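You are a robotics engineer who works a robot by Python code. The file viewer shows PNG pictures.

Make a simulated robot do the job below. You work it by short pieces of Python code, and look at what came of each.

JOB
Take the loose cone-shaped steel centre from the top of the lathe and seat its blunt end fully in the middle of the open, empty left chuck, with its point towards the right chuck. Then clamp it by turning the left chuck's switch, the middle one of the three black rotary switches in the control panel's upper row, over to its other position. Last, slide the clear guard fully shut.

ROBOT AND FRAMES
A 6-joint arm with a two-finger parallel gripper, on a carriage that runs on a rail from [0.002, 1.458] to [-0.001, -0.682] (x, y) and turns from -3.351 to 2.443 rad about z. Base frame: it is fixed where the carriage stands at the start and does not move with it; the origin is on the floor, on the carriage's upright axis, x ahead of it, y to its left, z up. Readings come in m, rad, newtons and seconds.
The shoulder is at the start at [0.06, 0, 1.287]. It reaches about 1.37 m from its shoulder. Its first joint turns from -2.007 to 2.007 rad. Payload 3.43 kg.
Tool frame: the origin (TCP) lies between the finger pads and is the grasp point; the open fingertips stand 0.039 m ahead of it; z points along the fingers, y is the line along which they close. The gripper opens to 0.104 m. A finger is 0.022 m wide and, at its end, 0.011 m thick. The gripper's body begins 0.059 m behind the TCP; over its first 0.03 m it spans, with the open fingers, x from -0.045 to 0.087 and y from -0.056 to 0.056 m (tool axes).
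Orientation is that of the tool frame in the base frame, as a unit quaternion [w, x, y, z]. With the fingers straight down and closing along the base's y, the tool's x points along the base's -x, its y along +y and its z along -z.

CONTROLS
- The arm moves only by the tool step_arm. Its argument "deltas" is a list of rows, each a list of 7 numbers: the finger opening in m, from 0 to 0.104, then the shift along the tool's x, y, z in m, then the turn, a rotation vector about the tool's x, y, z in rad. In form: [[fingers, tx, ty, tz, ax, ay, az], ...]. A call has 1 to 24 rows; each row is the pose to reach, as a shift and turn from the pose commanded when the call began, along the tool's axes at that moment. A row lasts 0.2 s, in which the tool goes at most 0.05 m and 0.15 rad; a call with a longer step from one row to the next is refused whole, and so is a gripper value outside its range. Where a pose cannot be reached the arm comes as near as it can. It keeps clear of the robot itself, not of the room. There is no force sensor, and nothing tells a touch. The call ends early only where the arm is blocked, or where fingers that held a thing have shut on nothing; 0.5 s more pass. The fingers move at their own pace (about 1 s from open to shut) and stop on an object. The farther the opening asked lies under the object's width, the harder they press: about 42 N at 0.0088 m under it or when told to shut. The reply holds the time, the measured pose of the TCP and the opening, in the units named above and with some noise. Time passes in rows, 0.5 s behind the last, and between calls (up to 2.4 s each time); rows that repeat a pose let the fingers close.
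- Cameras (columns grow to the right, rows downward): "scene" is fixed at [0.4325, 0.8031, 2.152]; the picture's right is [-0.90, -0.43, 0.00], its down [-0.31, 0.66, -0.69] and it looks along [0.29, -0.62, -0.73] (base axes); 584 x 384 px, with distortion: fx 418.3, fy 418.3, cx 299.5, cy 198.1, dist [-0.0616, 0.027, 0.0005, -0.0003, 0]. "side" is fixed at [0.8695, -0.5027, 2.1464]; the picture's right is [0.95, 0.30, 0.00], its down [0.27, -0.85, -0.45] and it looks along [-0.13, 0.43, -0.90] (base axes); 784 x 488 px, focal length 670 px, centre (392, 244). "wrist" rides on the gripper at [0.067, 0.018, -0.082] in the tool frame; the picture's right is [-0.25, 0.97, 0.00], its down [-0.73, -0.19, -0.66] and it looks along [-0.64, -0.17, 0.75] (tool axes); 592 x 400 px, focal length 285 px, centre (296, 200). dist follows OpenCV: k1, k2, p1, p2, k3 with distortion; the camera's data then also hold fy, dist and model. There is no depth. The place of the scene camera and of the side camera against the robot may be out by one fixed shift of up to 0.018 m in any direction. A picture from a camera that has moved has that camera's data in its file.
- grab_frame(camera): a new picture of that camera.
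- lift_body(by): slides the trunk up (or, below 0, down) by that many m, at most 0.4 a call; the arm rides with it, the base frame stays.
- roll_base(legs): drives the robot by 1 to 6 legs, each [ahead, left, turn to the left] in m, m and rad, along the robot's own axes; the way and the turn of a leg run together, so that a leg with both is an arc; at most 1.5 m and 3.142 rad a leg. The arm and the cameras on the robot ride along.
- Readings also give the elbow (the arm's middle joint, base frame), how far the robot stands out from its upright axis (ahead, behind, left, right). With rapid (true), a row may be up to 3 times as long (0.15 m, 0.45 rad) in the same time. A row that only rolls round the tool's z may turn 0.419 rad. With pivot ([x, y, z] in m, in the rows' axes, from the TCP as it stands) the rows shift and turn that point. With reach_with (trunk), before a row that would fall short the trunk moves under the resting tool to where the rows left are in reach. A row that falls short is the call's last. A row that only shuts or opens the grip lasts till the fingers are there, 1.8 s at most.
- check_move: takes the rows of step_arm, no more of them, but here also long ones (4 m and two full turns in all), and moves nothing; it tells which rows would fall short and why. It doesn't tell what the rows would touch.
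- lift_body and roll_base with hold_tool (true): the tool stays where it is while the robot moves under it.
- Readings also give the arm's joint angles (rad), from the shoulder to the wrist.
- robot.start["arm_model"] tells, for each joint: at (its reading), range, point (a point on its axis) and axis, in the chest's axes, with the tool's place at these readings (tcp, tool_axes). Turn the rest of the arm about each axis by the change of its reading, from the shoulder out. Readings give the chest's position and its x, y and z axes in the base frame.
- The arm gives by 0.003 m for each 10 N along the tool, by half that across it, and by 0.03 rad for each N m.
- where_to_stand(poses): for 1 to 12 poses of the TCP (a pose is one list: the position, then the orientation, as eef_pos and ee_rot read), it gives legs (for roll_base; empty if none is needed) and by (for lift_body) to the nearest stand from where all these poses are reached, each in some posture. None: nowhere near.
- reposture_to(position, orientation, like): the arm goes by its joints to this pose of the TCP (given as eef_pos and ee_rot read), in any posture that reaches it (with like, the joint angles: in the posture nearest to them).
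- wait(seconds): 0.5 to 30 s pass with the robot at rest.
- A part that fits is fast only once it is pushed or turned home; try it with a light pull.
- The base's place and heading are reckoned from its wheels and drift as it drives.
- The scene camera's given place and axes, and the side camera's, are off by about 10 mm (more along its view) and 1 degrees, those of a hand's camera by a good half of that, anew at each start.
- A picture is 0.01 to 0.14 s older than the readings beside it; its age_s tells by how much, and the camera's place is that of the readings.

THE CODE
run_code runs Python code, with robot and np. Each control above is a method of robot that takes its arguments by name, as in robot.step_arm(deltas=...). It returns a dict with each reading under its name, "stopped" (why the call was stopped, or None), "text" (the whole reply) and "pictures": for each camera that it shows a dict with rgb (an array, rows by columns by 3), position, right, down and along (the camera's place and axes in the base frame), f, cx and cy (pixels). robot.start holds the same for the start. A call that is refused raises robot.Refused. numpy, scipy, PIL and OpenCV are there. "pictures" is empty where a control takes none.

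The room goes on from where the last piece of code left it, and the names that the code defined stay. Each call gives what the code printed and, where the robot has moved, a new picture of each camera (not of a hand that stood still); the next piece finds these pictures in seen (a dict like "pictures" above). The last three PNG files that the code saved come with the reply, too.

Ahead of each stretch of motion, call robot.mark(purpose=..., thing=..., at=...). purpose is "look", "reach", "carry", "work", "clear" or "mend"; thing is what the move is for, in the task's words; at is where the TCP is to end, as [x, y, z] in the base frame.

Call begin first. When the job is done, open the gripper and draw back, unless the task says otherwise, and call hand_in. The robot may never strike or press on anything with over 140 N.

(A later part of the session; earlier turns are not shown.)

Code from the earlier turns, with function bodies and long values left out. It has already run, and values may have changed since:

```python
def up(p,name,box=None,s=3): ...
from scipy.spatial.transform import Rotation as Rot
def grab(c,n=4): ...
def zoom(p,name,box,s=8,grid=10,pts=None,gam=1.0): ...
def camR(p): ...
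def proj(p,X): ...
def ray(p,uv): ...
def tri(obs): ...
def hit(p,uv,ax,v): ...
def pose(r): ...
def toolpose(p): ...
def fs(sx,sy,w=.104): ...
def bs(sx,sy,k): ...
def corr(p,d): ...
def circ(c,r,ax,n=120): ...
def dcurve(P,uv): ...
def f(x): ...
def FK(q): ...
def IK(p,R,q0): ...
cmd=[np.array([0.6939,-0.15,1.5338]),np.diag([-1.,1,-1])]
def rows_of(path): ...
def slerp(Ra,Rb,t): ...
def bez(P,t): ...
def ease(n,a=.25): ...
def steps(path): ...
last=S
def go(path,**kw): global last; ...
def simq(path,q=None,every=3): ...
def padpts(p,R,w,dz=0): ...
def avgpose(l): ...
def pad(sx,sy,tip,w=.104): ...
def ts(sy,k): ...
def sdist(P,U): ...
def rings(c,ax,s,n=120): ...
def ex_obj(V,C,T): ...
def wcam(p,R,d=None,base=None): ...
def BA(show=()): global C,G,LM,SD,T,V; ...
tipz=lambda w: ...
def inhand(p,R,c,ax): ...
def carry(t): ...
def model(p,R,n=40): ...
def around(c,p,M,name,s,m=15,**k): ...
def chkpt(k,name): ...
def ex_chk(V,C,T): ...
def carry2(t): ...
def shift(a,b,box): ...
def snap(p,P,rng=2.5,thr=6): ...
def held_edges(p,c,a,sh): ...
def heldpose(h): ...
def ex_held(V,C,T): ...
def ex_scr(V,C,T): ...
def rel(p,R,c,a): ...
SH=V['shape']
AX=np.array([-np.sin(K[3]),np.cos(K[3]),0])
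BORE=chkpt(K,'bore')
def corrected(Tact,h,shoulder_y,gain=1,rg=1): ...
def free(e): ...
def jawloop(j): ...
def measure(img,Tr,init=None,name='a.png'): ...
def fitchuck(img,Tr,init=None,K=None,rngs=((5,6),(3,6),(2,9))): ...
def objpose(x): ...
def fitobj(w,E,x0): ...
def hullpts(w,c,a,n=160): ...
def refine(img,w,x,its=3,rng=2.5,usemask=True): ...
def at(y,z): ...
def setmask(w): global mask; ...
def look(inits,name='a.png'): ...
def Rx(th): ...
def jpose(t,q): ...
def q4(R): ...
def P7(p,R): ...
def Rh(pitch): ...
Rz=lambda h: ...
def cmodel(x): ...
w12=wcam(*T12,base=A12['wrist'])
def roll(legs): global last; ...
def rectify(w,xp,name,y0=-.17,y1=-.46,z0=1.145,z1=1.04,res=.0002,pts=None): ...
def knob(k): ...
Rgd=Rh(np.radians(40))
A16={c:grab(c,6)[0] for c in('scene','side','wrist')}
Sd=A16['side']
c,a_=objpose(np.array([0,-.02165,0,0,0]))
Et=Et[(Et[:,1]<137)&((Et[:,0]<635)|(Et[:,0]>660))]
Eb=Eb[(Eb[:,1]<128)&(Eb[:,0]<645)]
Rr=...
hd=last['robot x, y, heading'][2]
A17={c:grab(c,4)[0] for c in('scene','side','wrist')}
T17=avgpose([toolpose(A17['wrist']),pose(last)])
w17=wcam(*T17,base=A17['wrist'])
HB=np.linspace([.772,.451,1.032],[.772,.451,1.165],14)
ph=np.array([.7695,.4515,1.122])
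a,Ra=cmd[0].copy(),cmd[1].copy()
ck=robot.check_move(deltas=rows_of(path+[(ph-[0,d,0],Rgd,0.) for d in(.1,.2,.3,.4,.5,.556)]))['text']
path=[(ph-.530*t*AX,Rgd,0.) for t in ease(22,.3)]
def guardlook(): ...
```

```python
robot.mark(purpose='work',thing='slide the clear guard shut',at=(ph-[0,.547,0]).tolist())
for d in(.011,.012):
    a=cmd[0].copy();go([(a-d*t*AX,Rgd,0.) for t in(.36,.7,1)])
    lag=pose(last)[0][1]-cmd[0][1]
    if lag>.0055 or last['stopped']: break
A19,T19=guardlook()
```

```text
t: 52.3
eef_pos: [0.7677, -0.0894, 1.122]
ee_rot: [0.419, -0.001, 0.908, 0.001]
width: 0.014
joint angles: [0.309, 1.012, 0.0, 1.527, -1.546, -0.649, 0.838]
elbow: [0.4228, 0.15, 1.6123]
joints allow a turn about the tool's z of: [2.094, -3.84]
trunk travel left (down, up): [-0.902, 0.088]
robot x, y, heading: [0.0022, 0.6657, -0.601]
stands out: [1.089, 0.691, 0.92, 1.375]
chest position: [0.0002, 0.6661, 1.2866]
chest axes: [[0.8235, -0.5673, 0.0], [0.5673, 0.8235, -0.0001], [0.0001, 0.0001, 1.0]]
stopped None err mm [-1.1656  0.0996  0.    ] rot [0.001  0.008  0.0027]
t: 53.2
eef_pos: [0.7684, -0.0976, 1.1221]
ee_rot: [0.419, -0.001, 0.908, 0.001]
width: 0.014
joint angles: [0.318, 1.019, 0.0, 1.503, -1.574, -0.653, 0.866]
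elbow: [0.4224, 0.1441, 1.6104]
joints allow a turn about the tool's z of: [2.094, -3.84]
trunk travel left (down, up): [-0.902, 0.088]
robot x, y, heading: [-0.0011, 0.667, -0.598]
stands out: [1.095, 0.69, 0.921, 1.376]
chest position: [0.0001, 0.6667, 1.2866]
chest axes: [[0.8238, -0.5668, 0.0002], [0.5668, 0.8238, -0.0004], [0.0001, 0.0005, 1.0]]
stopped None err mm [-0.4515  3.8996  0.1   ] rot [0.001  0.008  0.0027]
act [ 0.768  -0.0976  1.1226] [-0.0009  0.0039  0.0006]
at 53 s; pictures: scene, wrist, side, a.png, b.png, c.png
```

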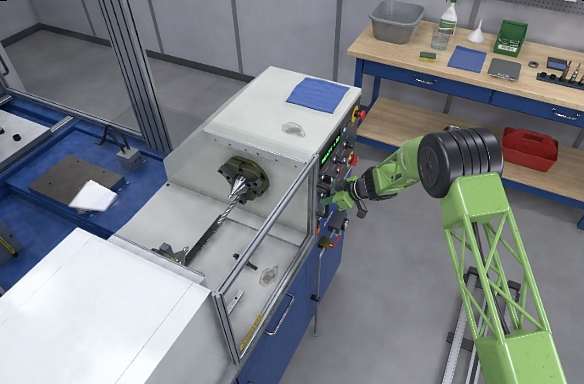

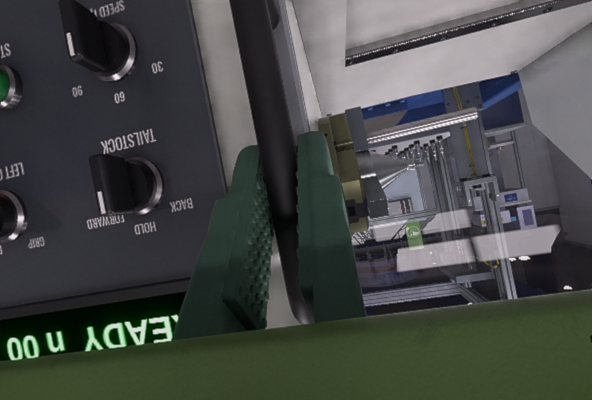

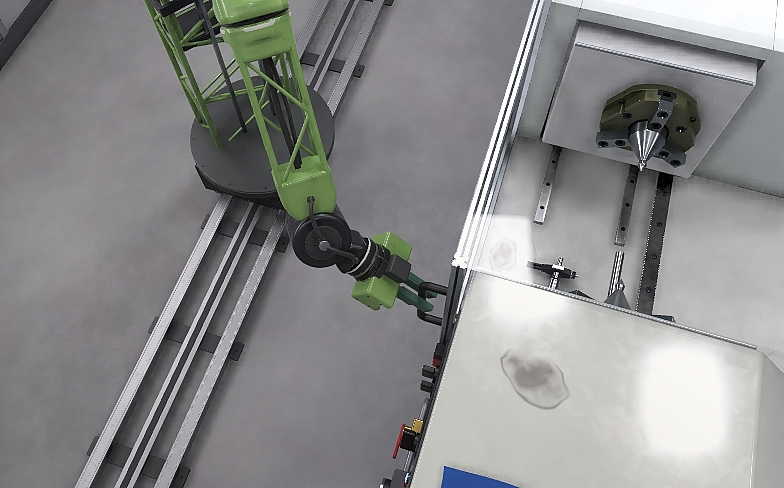

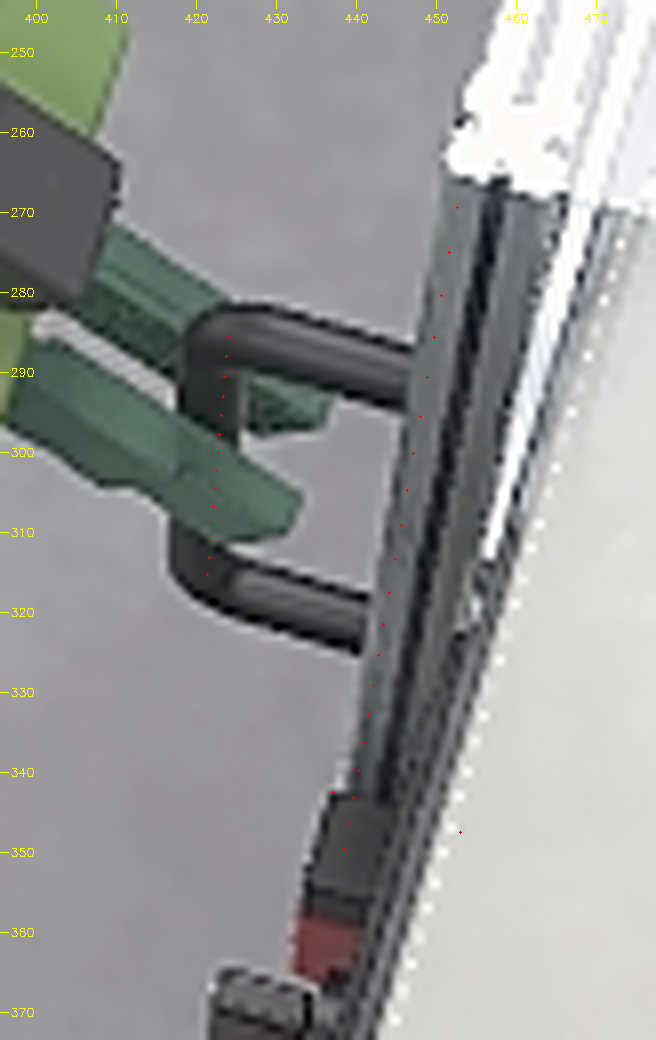

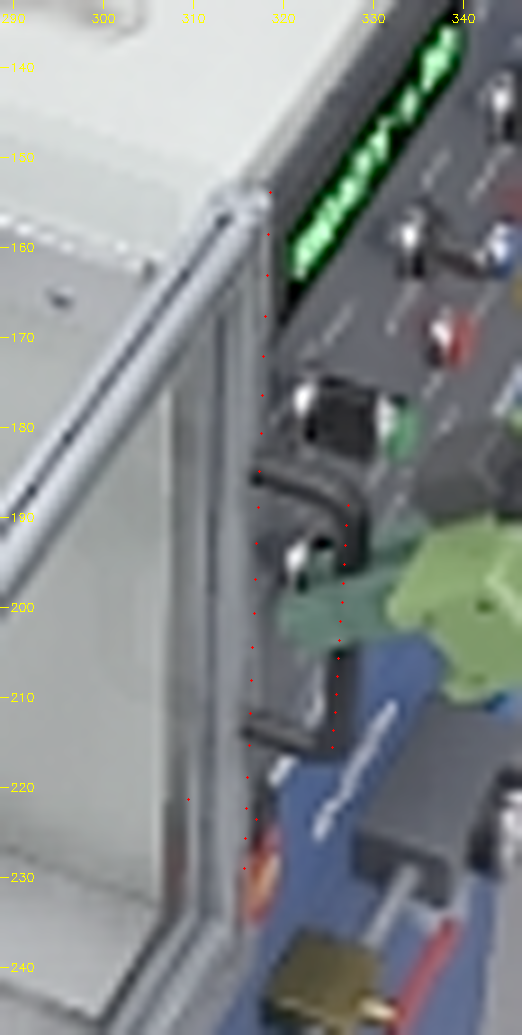

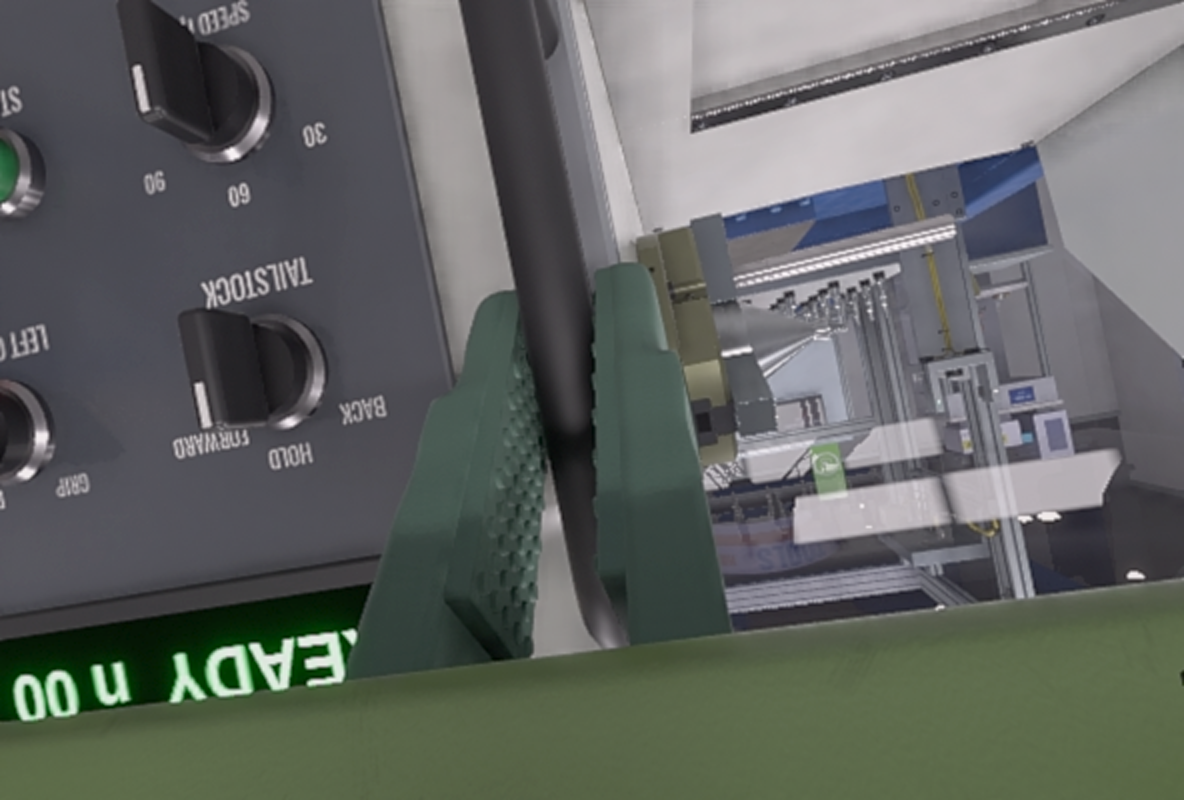

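```python
robot.mark(purpose='work',thing='slide the clear guard shut',at=T19[0].tolist())
a=cmd[0].copy();go([(a-.0033*t*AX,Rgd,0.) for t in(.5,1)])
I20=grab('wrist',6)[0];S20=grab('side',6)[0]
print('px shift of the panel (about 1.5 px per mm)',shift(A19['wrist'],I20,(80,110,195,245)),'side',shift(A19['side'],S20,(415,275,460,330)),toolpose(I20)[0])
```

```text
t: 54.0
eef_pos: [0.7684, -0.0976, 1.1221]
ee_rot: [0.419, -0.003, 0.908, 0.001]
width: 0.014
joint angles: [0.318, 1.021, 0.0, 1.501, -1.58, -0.654, 0.869]
elbow: [0.4189, 0.1424, 1.6078]
joints allow a turn about the tool's z of: [2.094, -3.84]
trunk travel left (down, up): [-0.902, 0.088]
robot x, y, heading: [-0.0011, 0.667, -0.598]
stands out: [1.095, 0.69, 0.921, 1.376]
chest position: [0.0009, 0.6649, 1.2867]
chest axes: [[0.8239, -0.5668, 0.0005], [0.5668, 0.8239, -0.0008], [0.0, 0.0009, 1.0]]
stopped None err mm [-0.4477  7.1996  0.1   ] rot [-0.0007  0.008   0.0063]
px shift of the panel (about 1.5 px per mm) [-0.3898  0.2296] side [-0.0011  0.0081] [ 0.7682 -0.0984  1.1222]
at 54 s; pictures: scene, wrist, side
```

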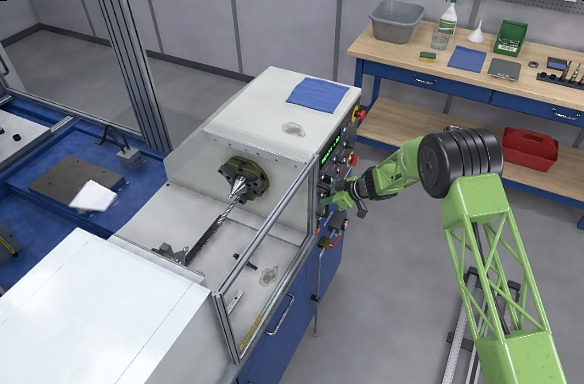

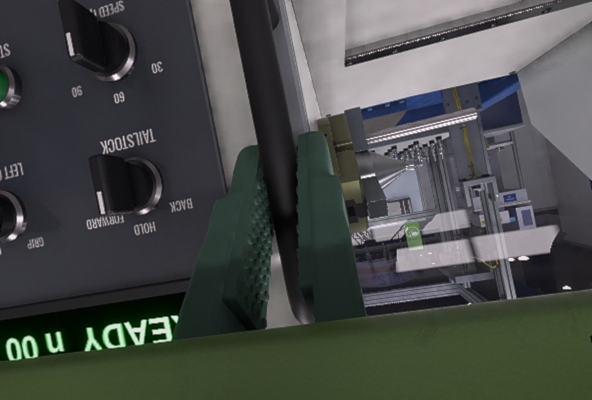

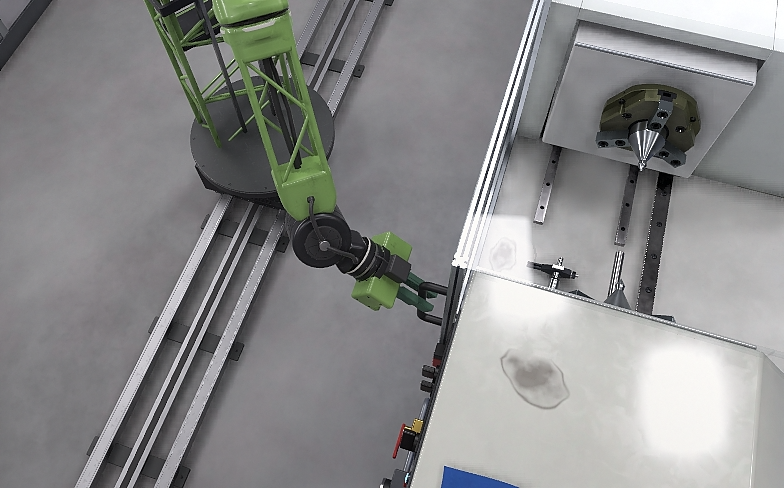

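```python
a=cmd[0].copy();b=a+[0,.004,0];pe=np.array([.64,.04,1.22])
path=[(b,Rgd,.05),(b+[0,.002,0],Rgd,.05)]+[(bez([b+[0,.003,0],b+[-.06,.005,.04],b+[-.09,.03,.07],pe],t),Rz(-.35*min(1,t*1.5))@Rgd,.07 if t<.3 else .104) for t in ease(9,.3)]
for p,R,w in path: print(np.round(p,3),[np.round(p+R@[-.011,s*w/2,tipz(w)],3)[:2] for s in(-1,1)])
ck=robot.check_move(deltas=rows_of(path))['text'];print(steps(path),ck)
assert ck.startswith('every') and steps(path)[0]<.05
robot.mark(purpose='clear',thing='clear guard',at=pe.tolist())
go(path)
A21={c:grab(c,6)[0] for c in('scene','side','wrist')}
print('guard shift px',shift(S20,A21['side'],(446,252,480,282)),'centre shift px',shift(A16['side'],A21['side'],(625,120,670,175)))
zoom(A21['side'],'a.png',(370,60,730,488),3,0,gam=.8);zoom(A21['scene'],'b.png',(140,60,400,370),4,0,gam=.8);zoom(A21['wrist'],'c.png',(0,0,592,400),2,0,gam=.7)
```

```text
[ 0.769 -0.101  1.122] [array([ 0.798, -0.126]), array([ 0.798, -0.076])]
[ 0.769 -0.099  1.122] [array([ 0.798, -0.124]), array([ 0.798, -0.074])]
[ 0.764 -0.098  1.126] [array([ 0.795, -0.133]), array([ 0.796, -0.063])]
[ 0.749 -0.096  1.136] [array([ 0.779, -0.133]), array([ 0.783, -0.063])]
[ 0.727 -0.09   1.152] [array([ 0.754, -0.129]), array([ 0.764, -0.06 ])]
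[ 0.706 -0.078  1.168] [array([ 0.731, -0.137]), array([ 0.754, -0.036])]
[ 0.687 -0.059  1.183] [array([ 0.707, -0.12 ]), array([ 0.738, -0.02 ])]
[ 0.669 -0.031  1.197] [array([ 0.686, -0.092]), array([0.722, 0.006])]
[0.653 0.004 1.21 ] [array([ 0.67 , -0.057]), array([0.706, 0.041])]
[0.643 0.03  1.218] [array([ 0.66 , -0.031]), array([0.696, 0.067])]
[0.64 0.04 1.22] [array([ 0.657, -0.022]), array([0.693, 0.076])]
(np.float64(0.04040493647295459), 0.08333333333333334) every row is in reach
t: 57.2
eef_pos: [0.6399, 0.0388, 1.2193]
ee_rot: [0.417, 0.16, 0.892, -0.075]
width: 0.1039
joint angles: [0.283, 0.719, 0.0, 2.079, -0.761, -0.599, 0.307]
elbow: [0.358, 0.2502, 1.7752]
joints allow a turn about the tool's z of: [2.618, -3.316]
trunk travel left (down, up): [-0.902, 0.088]
robot x, y, heading: [-0.0011, 0.6669, -0.6]
stands out: [1.004, 0.691, 0.92, 1.375]
chest position: [0.0016, 0.6646, 1.2873]
chest axes: [[0.8235, -0.5673, 0.0], [0.5673, 0.8235, 0.0], [0.0, -0.0001, 1.0]]
stopped None err mm [-0.1 -1.2 -0.7] rot [-0.001  -0.0018 -0.0051]
guard shift px [-0.0067 -0.0218] centre shift px [-0.0281  0.0249]
at 57 s; pictures: scene, wrist, side, a.png, b.png, c.png
```

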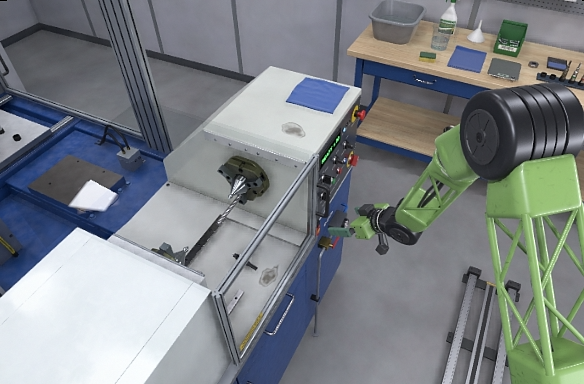

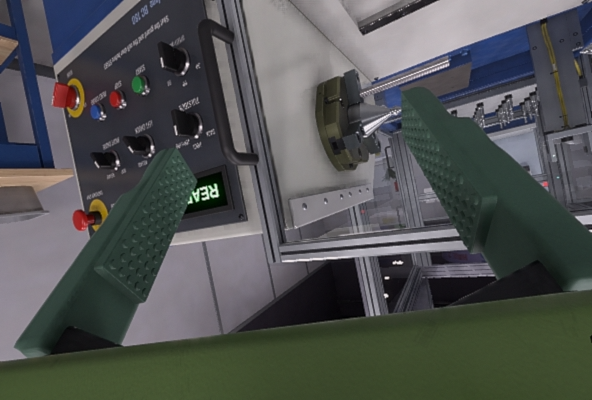

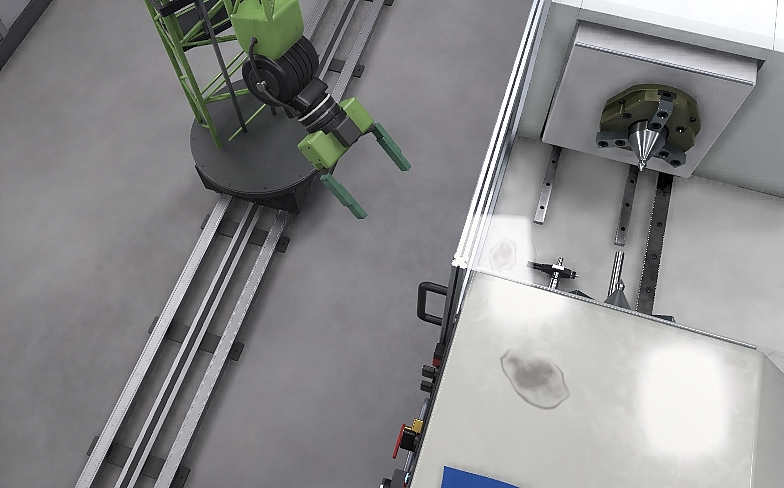

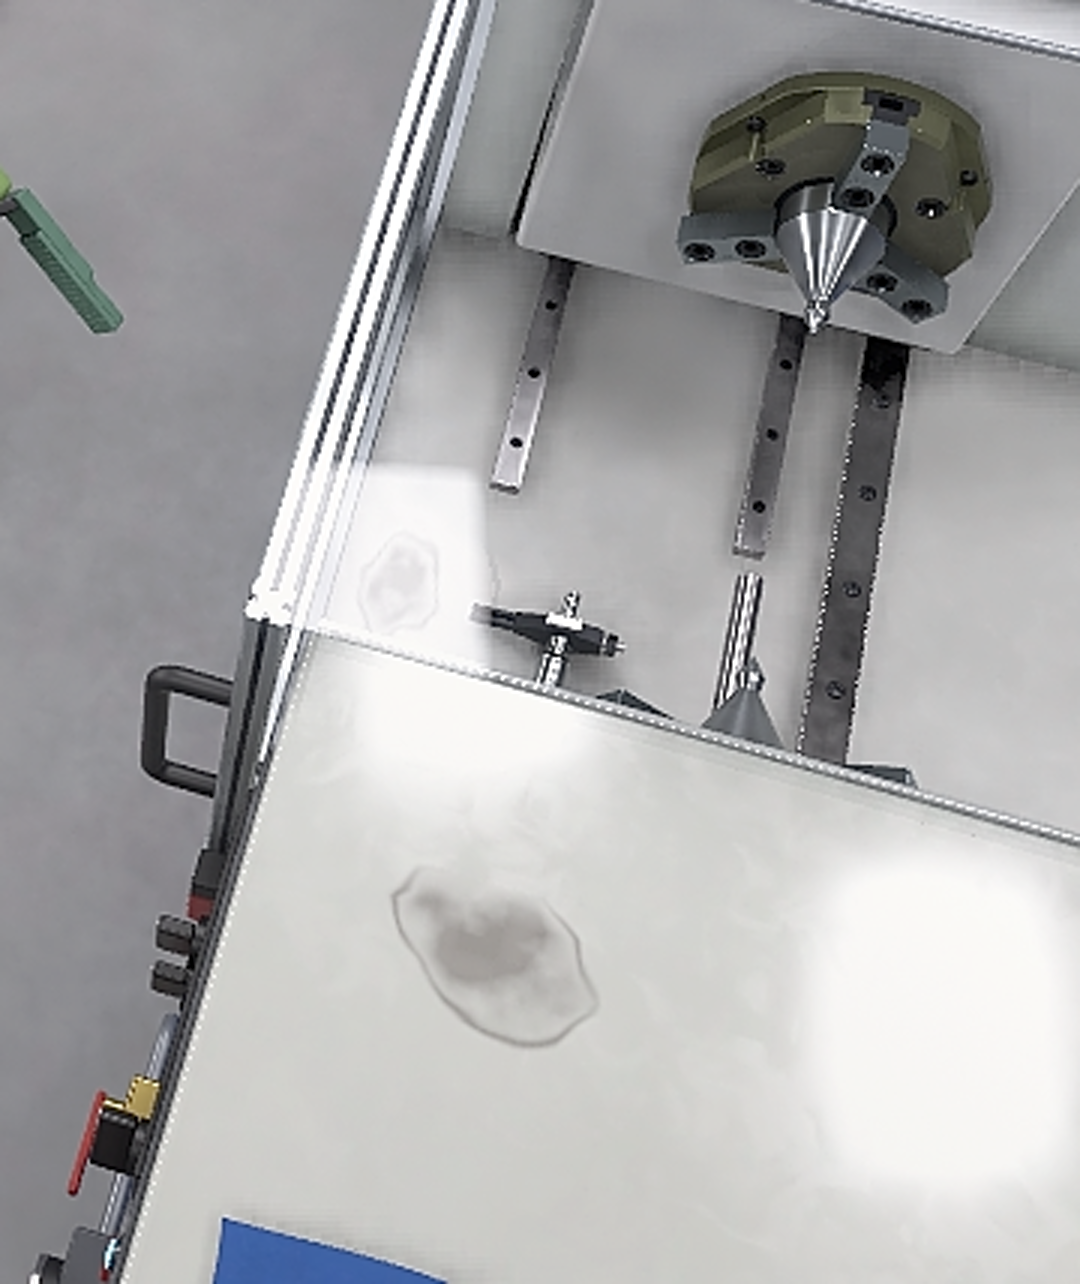

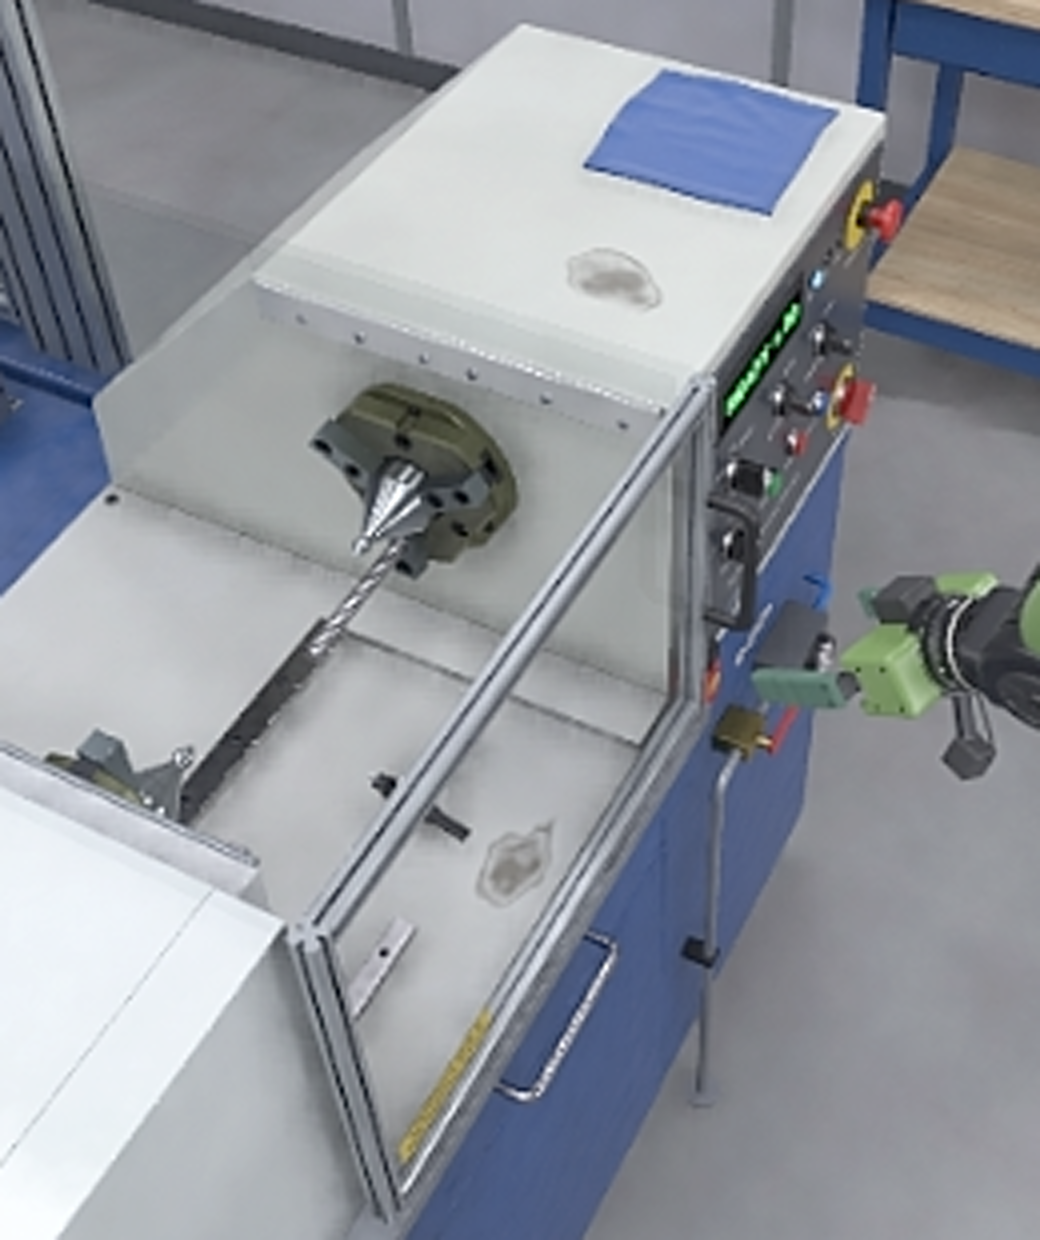

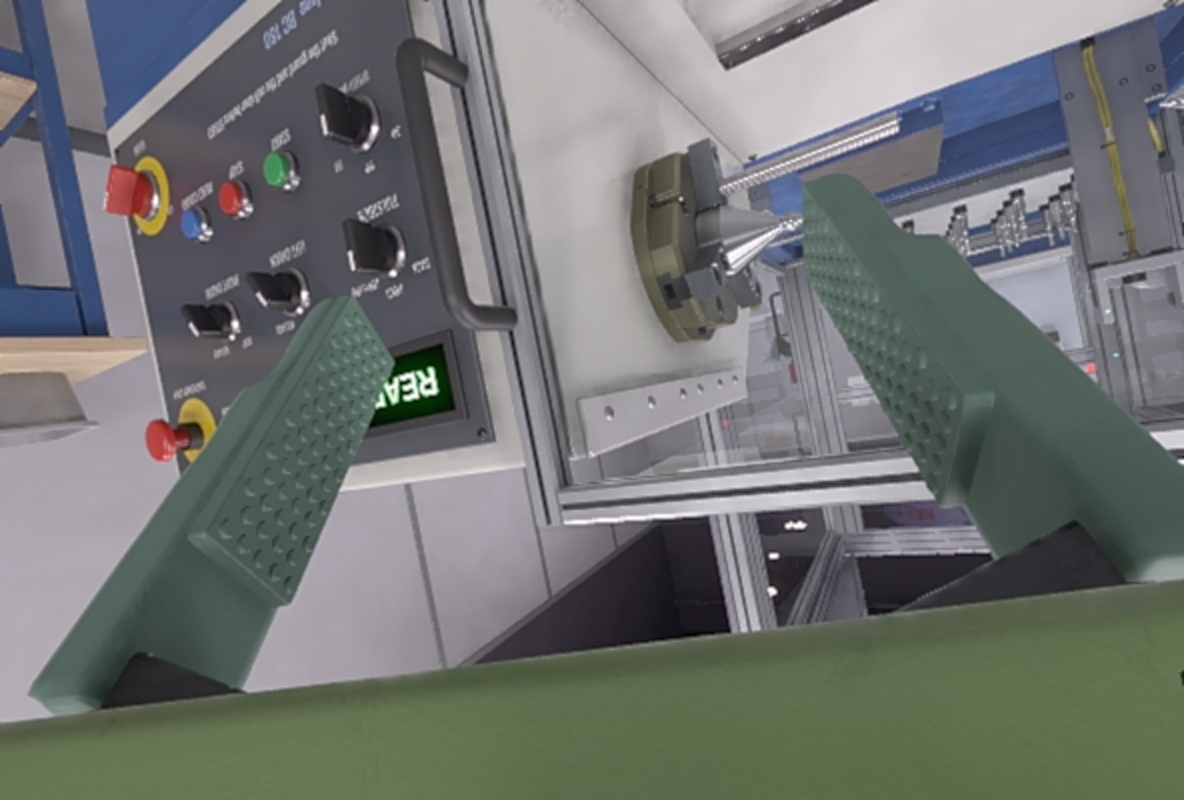

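Request:
hand_in()

```text
Handed in.
```

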